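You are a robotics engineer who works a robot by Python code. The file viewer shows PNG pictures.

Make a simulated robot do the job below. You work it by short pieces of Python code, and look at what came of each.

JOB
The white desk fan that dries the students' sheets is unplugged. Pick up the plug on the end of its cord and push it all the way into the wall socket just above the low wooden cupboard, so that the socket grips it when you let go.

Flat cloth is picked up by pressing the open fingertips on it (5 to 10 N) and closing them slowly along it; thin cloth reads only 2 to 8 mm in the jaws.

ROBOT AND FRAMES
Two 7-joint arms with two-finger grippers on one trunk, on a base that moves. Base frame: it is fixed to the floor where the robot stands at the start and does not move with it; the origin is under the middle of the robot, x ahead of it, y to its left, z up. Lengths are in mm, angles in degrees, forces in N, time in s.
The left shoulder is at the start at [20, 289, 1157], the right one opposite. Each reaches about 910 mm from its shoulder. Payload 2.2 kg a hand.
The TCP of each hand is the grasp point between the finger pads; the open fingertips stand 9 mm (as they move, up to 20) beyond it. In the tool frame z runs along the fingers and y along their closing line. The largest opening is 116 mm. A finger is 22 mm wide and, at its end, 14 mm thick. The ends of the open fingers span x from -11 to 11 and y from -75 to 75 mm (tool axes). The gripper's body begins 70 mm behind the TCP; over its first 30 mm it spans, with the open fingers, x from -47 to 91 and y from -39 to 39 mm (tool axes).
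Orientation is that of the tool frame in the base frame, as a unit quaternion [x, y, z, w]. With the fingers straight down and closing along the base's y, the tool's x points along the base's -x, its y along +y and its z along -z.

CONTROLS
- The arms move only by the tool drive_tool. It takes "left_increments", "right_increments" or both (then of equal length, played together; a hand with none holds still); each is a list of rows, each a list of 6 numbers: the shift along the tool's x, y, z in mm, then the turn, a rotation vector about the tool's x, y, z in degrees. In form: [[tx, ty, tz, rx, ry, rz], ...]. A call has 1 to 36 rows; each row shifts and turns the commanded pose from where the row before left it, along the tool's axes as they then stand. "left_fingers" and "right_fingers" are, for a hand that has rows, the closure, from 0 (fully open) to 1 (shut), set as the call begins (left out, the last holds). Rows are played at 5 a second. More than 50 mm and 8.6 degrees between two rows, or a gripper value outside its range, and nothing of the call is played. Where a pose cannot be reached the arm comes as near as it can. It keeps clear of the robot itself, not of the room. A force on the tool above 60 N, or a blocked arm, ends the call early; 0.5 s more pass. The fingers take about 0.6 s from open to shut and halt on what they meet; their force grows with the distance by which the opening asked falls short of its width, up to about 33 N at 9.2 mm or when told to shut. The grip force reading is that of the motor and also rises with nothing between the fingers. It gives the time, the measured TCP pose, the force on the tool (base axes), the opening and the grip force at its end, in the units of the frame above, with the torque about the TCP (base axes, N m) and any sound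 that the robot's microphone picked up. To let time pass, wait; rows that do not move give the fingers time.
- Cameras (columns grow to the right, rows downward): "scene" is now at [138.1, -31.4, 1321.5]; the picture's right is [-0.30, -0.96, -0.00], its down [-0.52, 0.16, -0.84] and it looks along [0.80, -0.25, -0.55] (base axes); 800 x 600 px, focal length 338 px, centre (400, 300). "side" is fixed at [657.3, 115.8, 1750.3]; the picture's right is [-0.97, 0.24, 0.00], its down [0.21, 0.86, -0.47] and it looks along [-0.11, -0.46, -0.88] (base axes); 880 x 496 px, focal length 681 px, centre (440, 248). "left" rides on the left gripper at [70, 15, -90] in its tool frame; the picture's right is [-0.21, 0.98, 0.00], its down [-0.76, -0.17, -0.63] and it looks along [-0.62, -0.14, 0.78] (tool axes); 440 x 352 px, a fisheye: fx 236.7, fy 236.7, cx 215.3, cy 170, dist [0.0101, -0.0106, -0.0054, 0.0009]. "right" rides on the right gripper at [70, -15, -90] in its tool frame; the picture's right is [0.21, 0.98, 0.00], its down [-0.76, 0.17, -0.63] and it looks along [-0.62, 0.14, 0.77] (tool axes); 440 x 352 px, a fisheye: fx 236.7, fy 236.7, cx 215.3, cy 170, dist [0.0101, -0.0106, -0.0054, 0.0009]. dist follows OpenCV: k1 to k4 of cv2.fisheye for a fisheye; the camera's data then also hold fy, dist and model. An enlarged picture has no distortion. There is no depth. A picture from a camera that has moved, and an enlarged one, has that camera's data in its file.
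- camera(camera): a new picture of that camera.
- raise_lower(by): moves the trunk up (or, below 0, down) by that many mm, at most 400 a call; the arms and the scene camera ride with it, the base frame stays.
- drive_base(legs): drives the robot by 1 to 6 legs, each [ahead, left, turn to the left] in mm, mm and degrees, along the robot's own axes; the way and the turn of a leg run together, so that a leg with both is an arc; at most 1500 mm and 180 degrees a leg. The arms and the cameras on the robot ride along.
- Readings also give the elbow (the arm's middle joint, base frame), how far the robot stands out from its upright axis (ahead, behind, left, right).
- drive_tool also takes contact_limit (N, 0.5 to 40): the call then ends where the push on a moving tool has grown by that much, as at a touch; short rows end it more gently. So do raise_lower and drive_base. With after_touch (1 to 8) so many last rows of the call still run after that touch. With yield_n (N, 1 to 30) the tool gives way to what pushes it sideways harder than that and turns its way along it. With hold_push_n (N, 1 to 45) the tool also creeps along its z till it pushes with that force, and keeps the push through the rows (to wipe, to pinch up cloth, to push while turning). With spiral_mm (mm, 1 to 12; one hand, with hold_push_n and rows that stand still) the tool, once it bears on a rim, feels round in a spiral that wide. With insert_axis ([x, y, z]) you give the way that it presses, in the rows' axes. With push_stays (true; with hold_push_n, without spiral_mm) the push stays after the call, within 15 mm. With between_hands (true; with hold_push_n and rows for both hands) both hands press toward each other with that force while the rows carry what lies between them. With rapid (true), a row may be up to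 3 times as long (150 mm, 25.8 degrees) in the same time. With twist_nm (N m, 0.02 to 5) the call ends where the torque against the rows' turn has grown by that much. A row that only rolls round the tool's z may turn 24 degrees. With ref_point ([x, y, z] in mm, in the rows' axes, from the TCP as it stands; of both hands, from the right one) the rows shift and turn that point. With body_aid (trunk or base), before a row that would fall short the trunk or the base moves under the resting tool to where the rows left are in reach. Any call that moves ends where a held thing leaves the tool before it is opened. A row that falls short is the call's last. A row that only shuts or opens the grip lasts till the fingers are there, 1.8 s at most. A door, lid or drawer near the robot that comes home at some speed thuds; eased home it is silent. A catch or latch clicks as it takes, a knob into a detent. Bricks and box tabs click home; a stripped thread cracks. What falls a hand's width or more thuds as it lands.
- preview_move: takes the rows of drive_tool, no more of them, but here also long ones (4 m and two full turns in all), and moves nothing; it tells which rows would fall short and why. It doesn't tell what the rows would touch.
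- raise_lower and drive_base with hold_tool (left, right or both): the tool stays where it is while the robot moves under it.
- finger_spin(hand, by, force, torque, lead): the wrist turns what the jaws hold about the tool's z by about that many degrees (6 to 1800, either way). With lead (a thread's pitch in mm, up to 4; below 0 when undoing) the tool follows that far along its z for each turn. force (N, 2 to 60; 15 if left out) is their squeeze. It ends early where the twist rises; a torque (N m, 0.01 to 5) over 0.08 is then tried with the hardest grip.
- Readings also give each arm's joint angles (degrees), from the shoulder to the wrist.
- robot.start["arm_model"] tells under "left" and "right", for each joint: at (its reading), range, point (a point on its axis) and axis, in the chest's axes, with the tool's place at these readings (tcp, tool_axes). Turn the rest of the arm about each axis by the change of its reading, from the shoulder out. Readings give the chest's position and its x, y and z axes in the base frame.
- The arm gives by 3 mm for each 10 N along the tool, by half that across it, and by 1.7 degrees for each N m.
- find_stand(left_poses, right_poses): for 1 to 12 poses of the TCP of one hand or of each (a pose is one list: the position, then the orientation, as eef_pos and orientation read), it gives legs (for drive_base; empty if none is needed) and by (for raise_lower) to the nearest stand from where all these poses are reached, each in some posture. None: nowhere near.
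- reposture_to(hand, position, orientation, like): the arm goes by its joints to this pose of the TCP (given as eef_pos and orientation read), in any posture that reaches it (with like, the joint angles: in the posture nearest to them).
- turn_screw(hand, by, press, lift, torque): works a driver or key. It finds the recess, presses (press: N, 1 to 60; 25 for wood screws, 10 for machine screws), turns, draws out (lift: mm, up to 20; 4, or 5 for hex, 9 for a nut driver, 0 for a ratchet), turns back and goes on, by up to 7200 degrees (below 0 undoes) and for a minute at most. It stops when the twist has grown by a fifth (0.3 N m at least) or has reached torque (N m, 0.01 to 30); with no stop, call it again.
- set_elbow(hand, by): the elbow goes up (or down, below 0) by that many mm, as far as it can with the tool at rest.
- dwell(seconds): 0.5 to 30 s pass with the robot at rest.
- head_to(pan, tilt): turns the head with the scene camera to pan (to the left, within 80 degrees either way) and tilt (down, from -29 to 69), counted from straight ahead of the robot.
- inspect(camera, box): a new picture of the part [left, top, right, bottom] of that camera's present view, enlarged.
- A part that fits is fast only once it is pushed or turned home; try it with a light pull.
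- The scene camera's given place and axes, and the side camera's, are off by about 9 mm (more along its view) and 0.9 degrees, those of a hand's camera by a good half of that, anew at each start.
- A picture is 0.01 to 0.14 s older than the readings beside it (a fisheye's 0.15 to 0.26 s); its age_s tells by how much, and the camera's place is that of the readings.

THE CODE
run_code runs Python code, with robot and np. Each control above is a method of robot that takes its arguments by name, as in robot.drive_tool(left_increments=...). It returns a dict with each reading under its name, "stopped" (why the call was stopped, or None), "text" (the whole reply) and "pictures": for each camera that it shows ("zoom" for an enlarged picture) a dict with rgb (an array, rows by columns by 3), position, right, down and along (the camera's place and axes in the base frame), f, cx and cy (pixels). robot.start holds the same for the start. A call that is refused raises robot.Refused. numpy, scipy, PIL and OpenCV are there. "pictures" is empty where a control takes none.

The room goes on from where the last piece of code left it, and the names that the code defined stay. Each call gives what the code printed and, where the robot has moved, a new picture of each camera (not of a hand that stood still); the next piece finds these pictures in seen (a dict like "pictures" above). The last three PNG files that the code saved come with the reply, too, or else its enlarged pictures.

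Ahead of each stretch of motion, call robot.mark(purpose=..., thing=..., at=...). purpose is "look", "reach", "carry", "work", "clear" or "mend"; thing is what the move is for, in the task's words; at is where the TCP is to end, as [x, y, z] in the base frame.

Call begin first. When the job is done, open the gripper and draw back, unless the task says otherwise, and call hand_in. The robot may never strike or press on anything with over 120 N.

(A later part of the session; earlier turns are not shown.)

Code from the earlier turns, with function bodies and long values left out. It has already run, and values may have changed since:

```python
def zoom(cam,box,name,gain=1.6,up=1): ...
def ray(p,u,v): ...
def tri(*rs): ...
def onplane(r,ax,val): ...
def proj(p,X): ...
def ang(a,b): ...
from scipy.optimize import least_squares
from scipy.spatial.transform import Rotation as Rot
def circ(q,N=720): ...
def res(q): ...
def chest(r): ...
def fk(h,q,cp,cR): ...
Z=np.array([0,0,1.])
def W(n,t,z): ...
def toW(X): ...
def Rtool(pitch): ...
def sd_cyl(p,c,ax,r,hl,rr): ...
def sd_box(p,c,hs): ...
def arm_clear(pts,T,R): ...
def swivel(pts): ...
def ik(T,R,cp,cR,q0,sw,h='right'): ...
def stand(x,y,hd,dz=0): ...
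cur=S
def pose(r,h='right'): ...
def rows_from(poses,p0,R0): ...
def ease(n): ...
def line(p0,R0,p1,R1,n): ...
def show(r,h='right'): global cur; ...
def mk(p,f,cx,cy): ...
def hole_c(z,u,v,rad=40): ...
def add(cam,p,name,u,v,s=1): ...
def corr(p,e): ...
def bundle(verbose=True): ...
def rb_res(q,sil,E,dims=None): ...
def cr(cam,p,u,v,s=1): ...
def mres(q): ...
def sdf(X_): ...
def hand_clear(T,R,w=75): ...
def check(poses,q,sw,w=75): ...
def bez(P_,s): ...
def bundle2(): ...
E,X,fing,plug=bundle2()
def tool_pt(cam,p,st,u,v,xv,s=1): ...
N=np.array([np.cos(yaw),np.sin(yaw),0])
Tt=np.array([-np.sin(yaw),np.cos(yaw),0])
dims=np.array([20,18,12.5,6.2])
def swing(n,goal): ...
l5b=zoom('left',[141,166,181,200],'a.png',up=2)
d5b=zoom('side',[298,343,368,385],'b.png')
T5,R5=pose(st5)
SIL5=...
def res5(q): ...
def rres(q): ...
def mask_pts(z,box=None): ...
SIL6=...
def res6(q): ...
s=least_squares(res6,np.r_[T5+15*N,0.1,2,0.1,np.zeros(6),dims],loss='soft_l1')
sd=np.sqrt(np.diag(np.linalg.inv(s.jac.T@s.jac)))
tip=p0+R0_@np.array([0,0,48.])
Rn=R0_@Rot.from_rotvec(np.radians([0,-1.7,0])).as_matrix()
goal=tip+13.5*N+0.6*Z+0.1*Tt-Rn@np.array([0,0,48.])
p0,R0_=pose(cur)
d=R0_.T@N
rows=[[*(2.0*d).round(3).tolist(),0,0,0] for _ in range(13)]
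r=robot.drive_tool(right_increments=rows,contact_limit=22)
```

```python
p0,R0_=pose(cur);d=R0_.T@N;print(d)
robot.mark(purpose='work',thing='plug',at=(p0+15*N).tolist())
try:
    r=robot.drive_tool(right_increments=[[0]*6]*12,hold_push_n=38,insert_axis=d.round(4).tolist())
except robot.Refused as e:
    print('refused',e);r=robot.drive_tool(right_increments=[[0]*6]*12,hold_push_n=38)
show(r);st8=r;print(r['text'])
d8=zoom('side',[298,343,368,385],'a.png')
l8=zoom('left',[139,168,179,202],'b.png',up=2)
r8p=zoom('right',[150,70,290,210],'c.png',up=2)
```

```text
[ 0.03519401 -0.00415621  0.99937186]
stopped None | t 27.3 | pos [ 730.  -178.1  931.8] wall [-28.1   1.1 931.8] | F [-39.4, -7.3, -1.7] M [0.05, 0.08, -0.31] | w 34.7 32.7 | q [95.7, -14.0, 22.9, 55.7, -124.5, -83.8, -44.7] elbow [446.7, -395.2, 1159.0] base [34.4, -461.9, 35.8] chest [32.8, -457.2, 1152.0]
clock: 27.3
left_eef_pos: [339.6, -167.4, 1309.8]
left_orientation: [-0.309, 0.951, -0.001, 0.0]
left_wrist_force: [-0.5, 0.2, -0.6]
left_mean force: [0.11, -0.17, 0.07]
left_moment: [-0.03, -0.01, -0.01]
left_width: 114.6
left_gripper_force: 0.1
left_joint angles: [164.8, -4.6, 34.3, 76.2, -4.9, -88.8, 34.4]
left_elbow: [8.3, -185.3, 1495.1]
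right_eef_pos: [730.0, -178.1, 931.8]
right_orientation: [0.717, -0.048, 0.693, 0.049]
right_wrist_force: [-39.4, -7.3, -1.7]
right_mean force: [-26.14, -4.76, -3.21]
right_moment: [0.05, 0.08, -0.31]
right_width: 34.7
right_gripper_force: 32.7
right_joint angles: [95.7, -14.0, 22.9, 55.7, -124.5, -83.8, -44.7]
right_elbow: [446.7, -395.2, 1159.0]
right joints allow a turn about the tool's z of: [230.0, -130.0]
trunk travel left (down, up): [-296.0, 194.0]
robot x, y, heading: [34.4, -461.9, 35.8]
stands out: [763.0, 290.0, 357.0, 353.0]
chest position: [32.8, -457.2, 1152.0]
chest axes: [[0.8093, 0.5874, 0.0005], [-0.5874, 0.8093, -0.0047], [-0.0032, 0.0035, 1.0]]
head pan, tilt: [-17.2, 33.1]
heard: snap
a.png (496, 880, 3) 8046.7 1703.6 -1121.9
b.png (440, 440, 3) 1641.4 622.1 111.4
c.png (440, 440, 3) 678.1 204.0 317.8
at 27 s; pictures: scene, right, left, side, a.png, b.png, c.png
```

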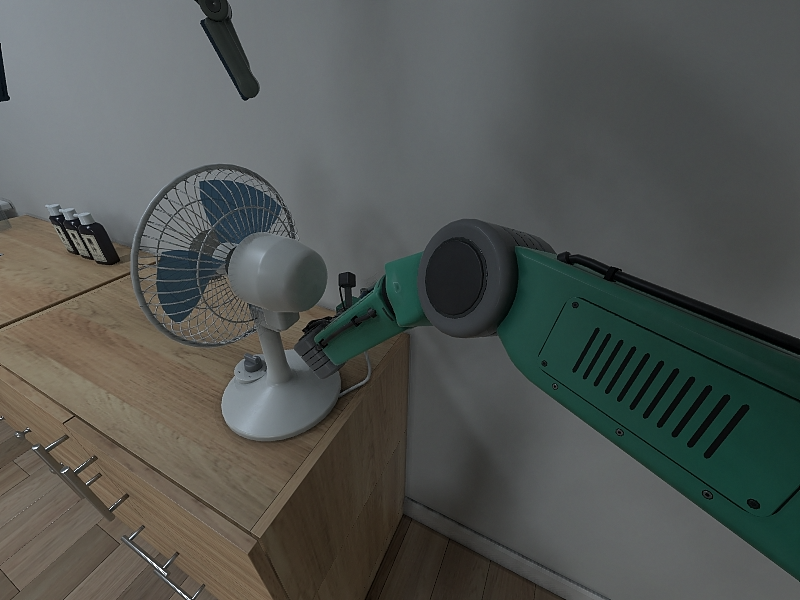

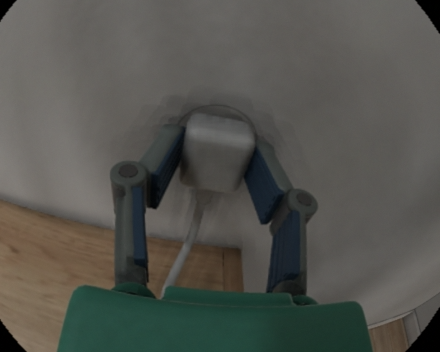

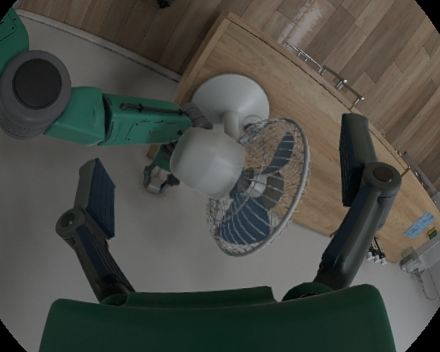

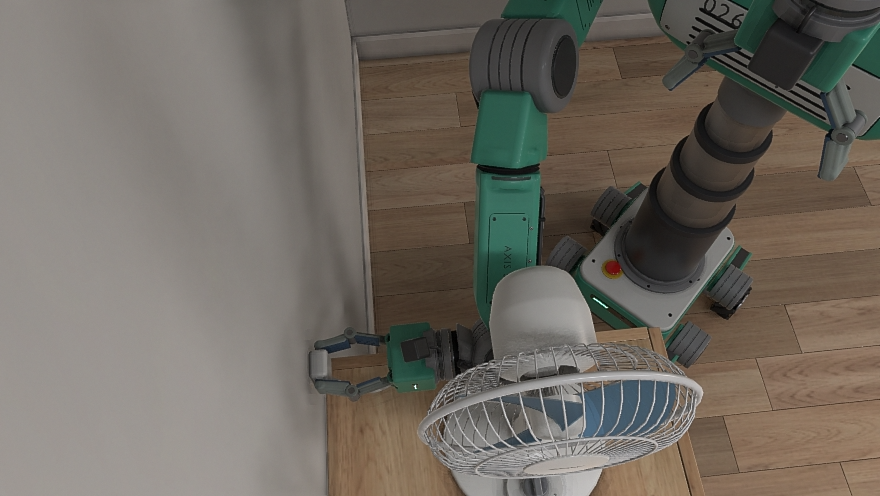

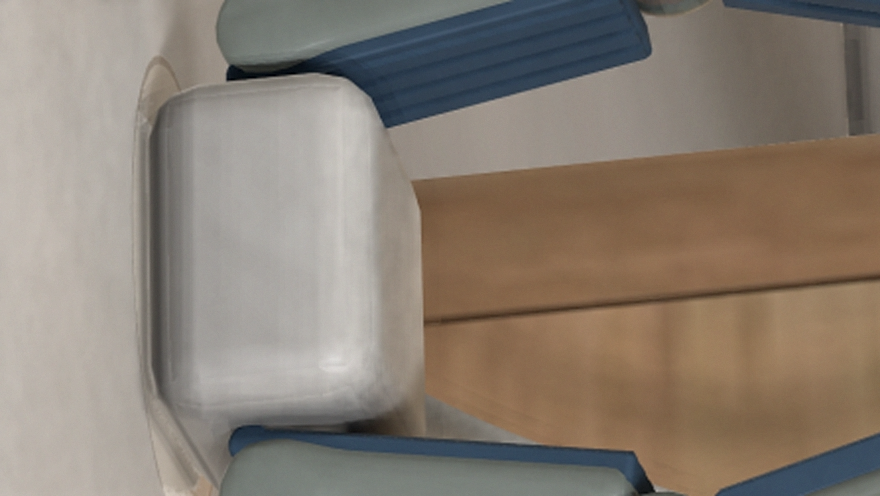

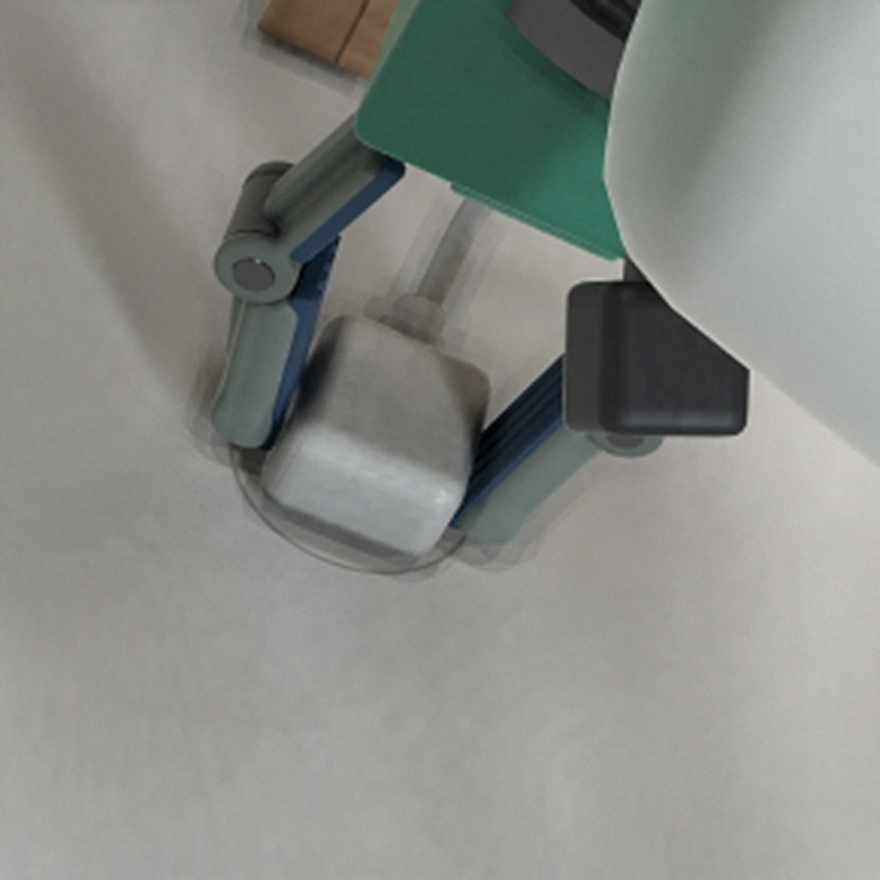

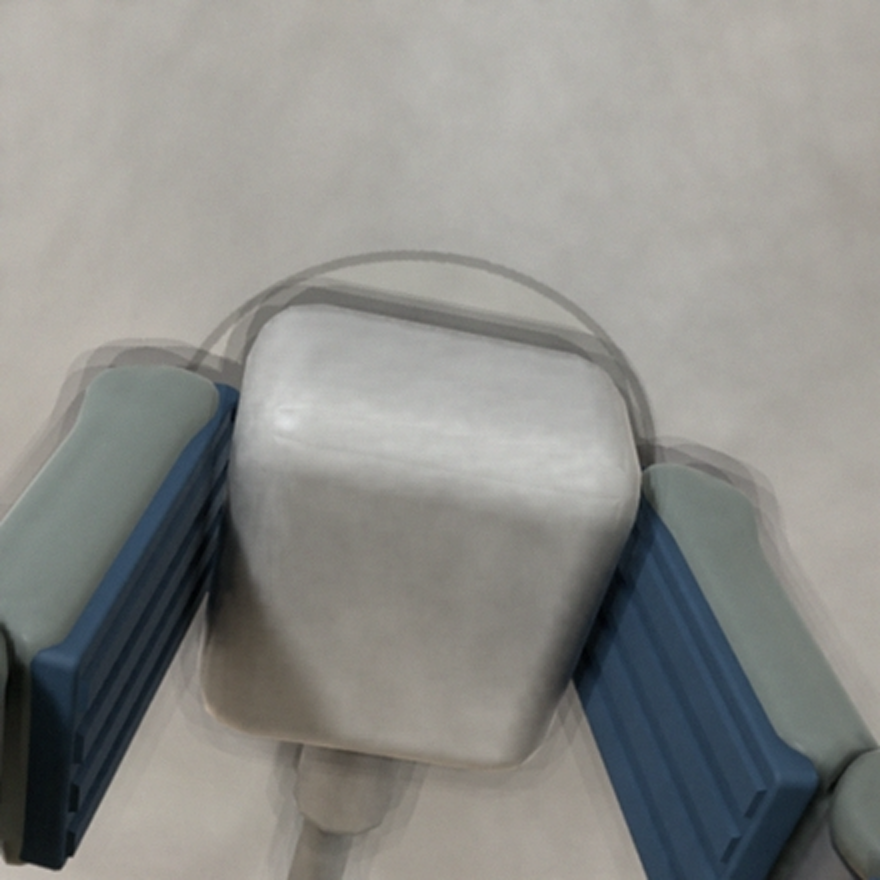

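```python
c=robot.camera(camera='side');print(c['text'])
r=robot.dwell(seconds=0.5);show(r);print(r.get('right_mean force'))
d9=zoom('side',[298,343,368,385],'a.png')
for u,v in((150,150),(152,340)):print('plug front edge',toW(onplane(cr('side',d8,u,v),2,932+14)))
```

```text
taken
stopped None | t 27.8 | pos [ 730.  -178.1  931.8] wall [-28.1   1.1 931.8] | F [-39.2, -7.0, -1.7] M [0.04, 0.02, -0.36] | w 34.7 32.6 | q [95.7, -14.0, 22.9, 55.7, -124.5, -83.8, -44.7] elbow [446.7, -395.2, 1159.0] base [34.5, -461.9, 35.8] chest [32.7, -457.1, 1152.0]
[-38.48, -6.53, -2.11]
a.png (496, 880, 3) 8046.7 1703.6 -1121.9
plug front edge [ -0.0457704  -11.89454336 946.        ]
plug front edge [ -0.03354994   8.47209237 946.        ]
at 28 s; pictures: scene, side, a.png
```

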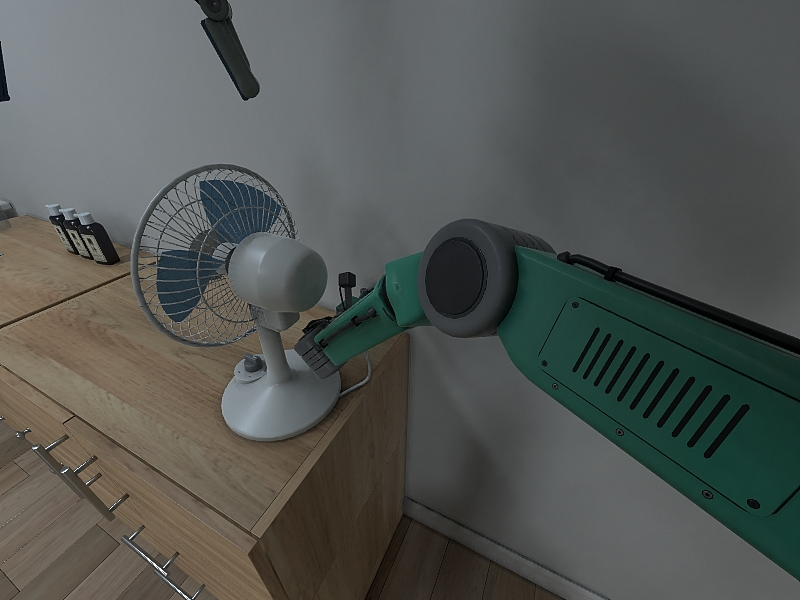

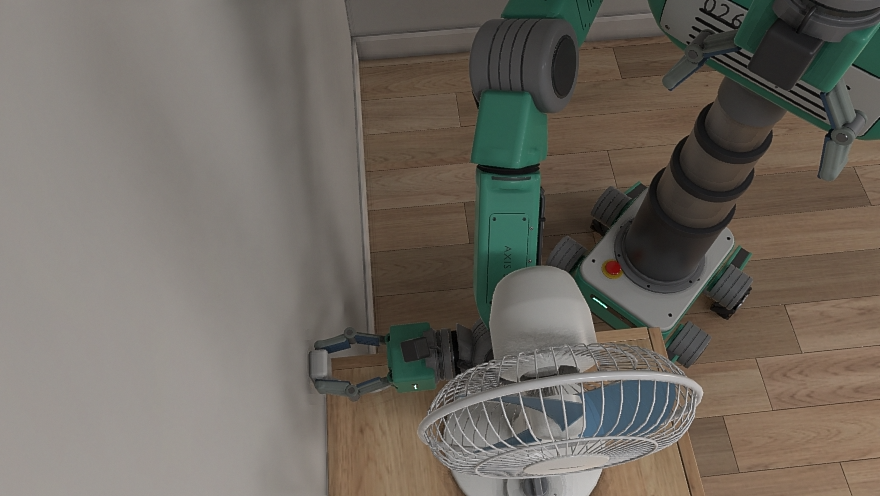

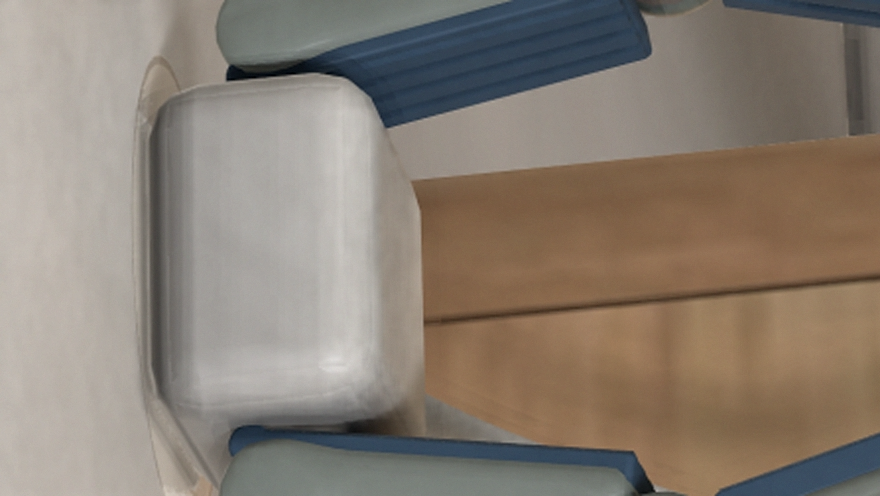

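```python
robot.mark(purpose='clear',thing='plug',at=cur['right_eef_pos'])
r=robot.drive_tool(right_increments=[[0]*6]*6,hold_push_n=2);show(r);print(r.get('right_mean force'),r.get('heard'))
d10=zoom('side',[298,343,368,385],'a.png')
```

```text
stopped None | t 29.3 | pos [ 730.  -178.2  931.9] wall [-28.1   1.  931.9] | F [-1.5, 0.7, -6.7] M [-0.01, 0.24, -0.16] | w 34.7 33.1 | q [96.9, -14.5, 22.7, 57.5, -123.9, -84.6, -43.8] elbow [442.9, -396.1, 1168.6] base [34.6, -461.8, 35.8] chest [41.3, -459.1, 1152.0]
[-9.68, -1.47, -3.83] None
a.png (496, 880, 3) 8046.7 1703.6 -1121.9
at 29 s; pictures: scene, left, side, a.png
```

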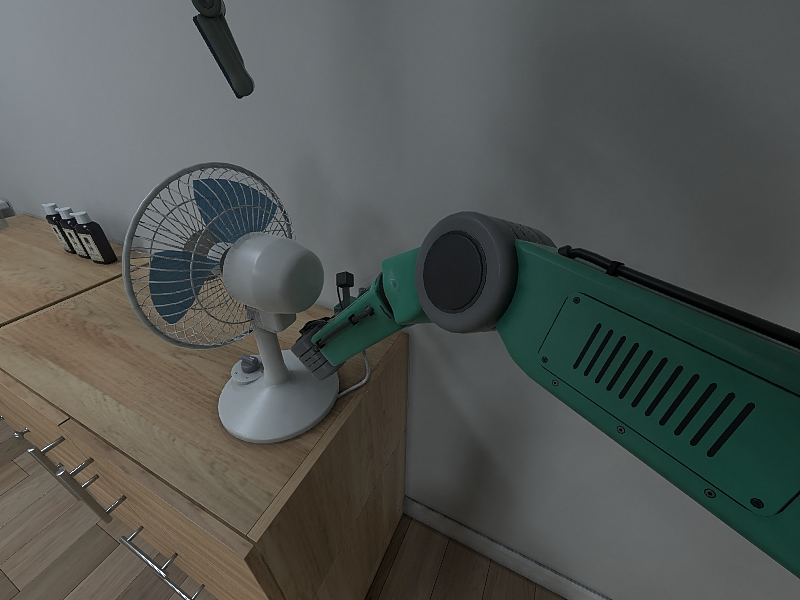

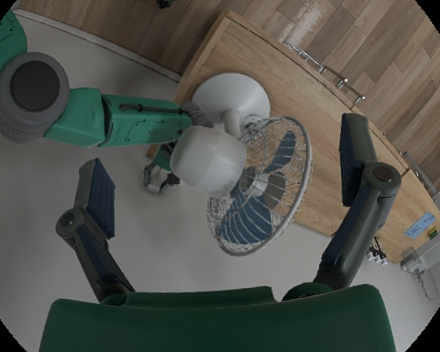

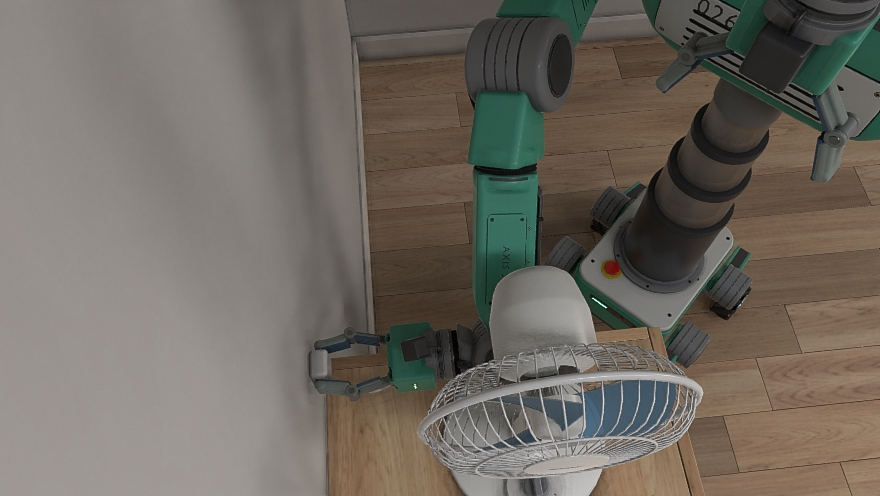

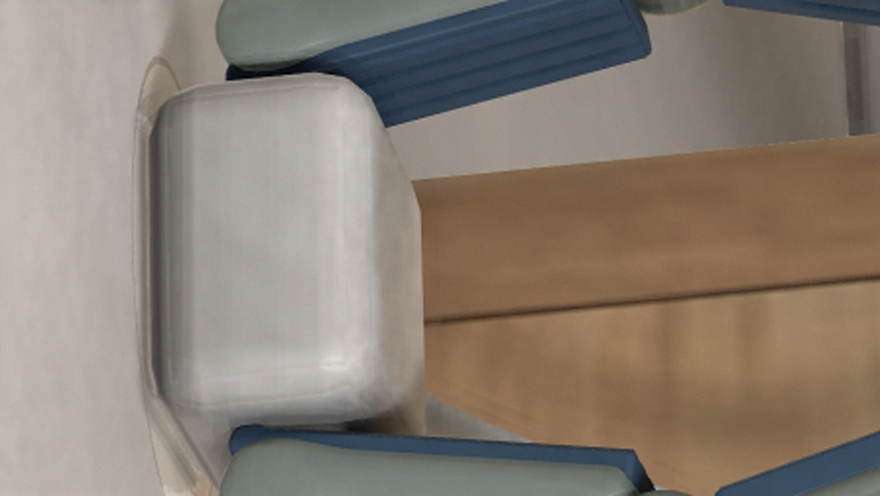

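```python
p0,R0_=pose(cur);cp,cR=chest(cur)
goal=W(-105,-170,950)
poses=[(bez([p0,p0-45*N,p0-45*N-5*Tt,W(-75,-60,932),goal],s_),R0_) for s_ in ease(14)]
c_=check(poses,np.array(cur['right_joint angles']),24,75);print(c_[:,:11].round())
rows=rows_from(poses,p0,R0_);pv=robot.preview_move(right_increments=rows)['text'];print(pv)
robot.mark(purpose='clear',thing='plug',at=goal.tolist())
r=robot.drive_tool(right_increments=[[0]*6],right_fingers=0.3);show(r)
if r['right_width']>60 and c_[:,4:7].min()>8 and pv=='every row is in reach':
    r=robot.drive_tool(right_increments=rows);show(r);print(r.get('heard'))
d11=zoom('side',[298,343,368,385],'a.png')
l11=zoom('left',[130,160,180,205],'b.png',up=2)
```

```text
[[   0.  -35.    1.  932.   15.   12.   14.   31.   41.   57.   16.]
 [   0.  -43.    1.  932.   14.   12.   13.   31.   41.   57.   24.]
 [   0.  -51.   -1.  932.   14.   12.   14.   32.   41.   57.   32.]
 [   0.  -58.   -3.  932.   14.   14.   16.   34.   40.   57.   39.]
 [   0.  -64.   -8.  932.   16.   16.   21.   39.   40.   57.   45.]
 [   0.  -69.  -16.  932.   19.   20.   29.   46.   41.   58.   50.]
 [   0.  -73.  -27.  933.   24.   27.   41.   56.   44.   58.   54.]
 [   0.  -76.  -42.  934.   31.   38.   56.   70.   49.   59.   57.]
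 [   0.  -80.  -60.  936.   42.   53.   75.   87.   58.   62.   61.]
 [   0.  -84.  -82.  938.   56.   71.   97.  108.   71.   69.   65.]
 [   0.  -89. -106.  941.   67.   92.  121.  130.   88.   82.   70.]
 [   0.  -95. -130.  944.   81.  114.  146.  153.  108.   99.   75.]
 [   0. -100. -152.  947.   97.  135.  169.  175.  127.  116.   81.]
 [   0. -105. -170.  950.  111.  153.  188.  193.  144.  131.   86.]]
every row is in reach
stopped None | t 30.9 | pos [ 729.5 -179.1  933.5] wall [-28.5   0.1 933.5] | F [-0.3, -0.3, 0.8] M [-0.01, 0.03, 0.0] | w 79.6 0.4 | q [97.0, -14.5, 22.7, 57.6, -123.8, -84.6, -43.9] elbow [446.2, -394.8, 1167.9] base [34.6, -462.0, 35.8] chest [39.8, -459.9, 1152.5]
stopped None | t 34.8 | pos [ 629.7 -338.6  951. ] wall [-107.2 -170.8  951. ] | F [-0.6, -0.3, -0.6] M [-0.02, 0.0, -0.02] | w 79.6 0.0 | q [113.2, -6.4, 24.8, 108.0, -123.5, -102.2, -16.2] elbow [470.1, -441.8, 1269.9] base [34.5, -461.9, 35.8] chest [39.9, -460.5, 1152.4]
None
a.png (496, 880, 3) 8046.7 1703.6 -1121.9
b.png (440, 440, 3) 1641.4 654.3 128.6
at 35 s; pictures: scene, right, side, a.png, b.png
```

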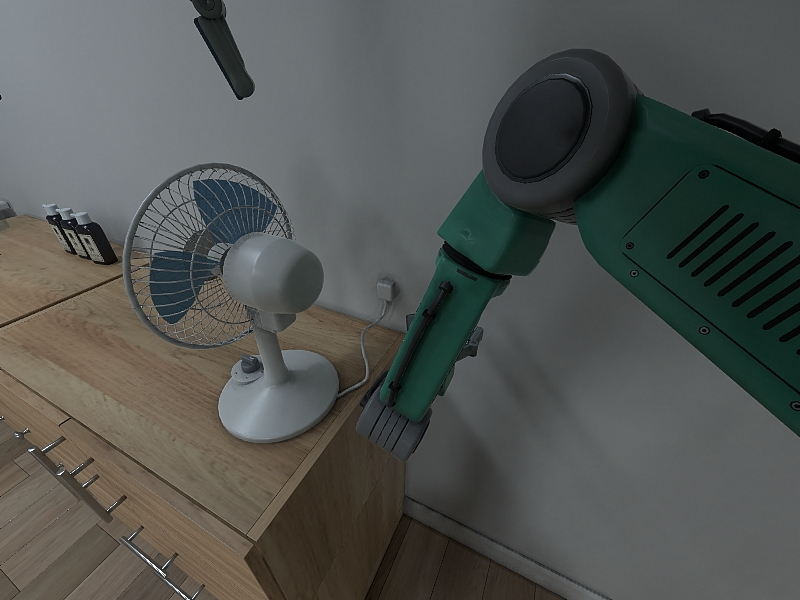

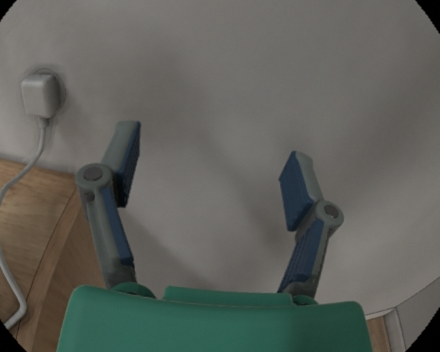

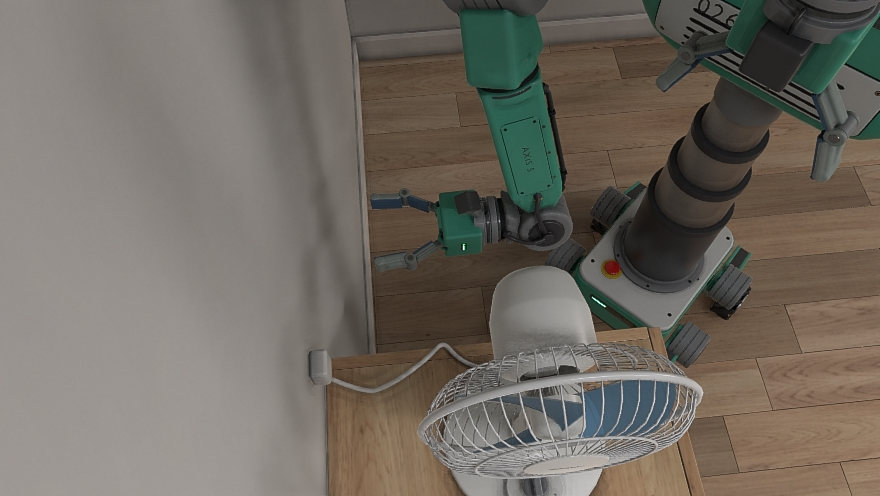

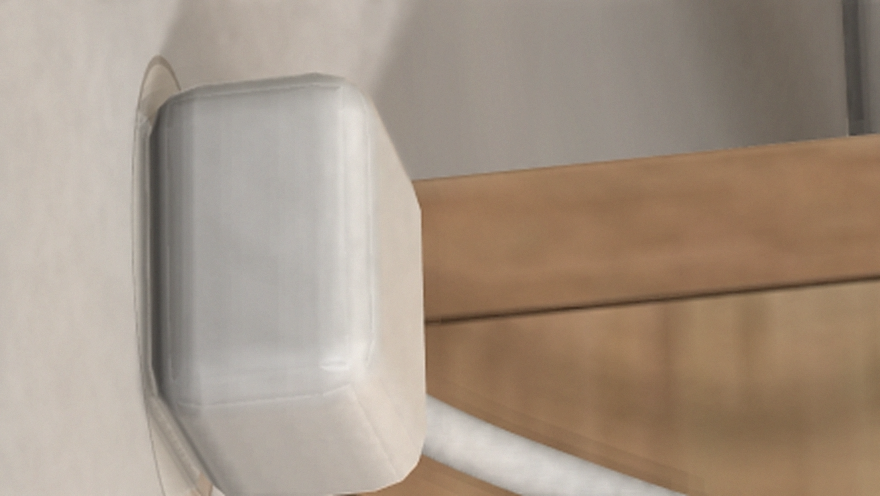

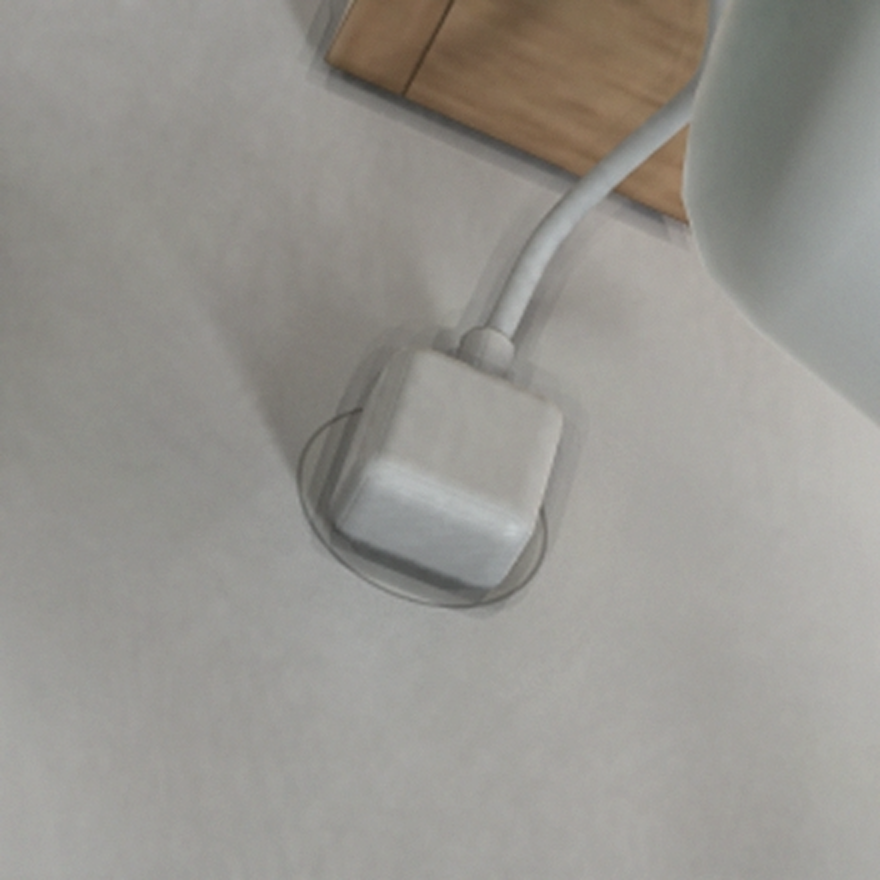

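Request:
hand_in()

```text
Handed in.
```

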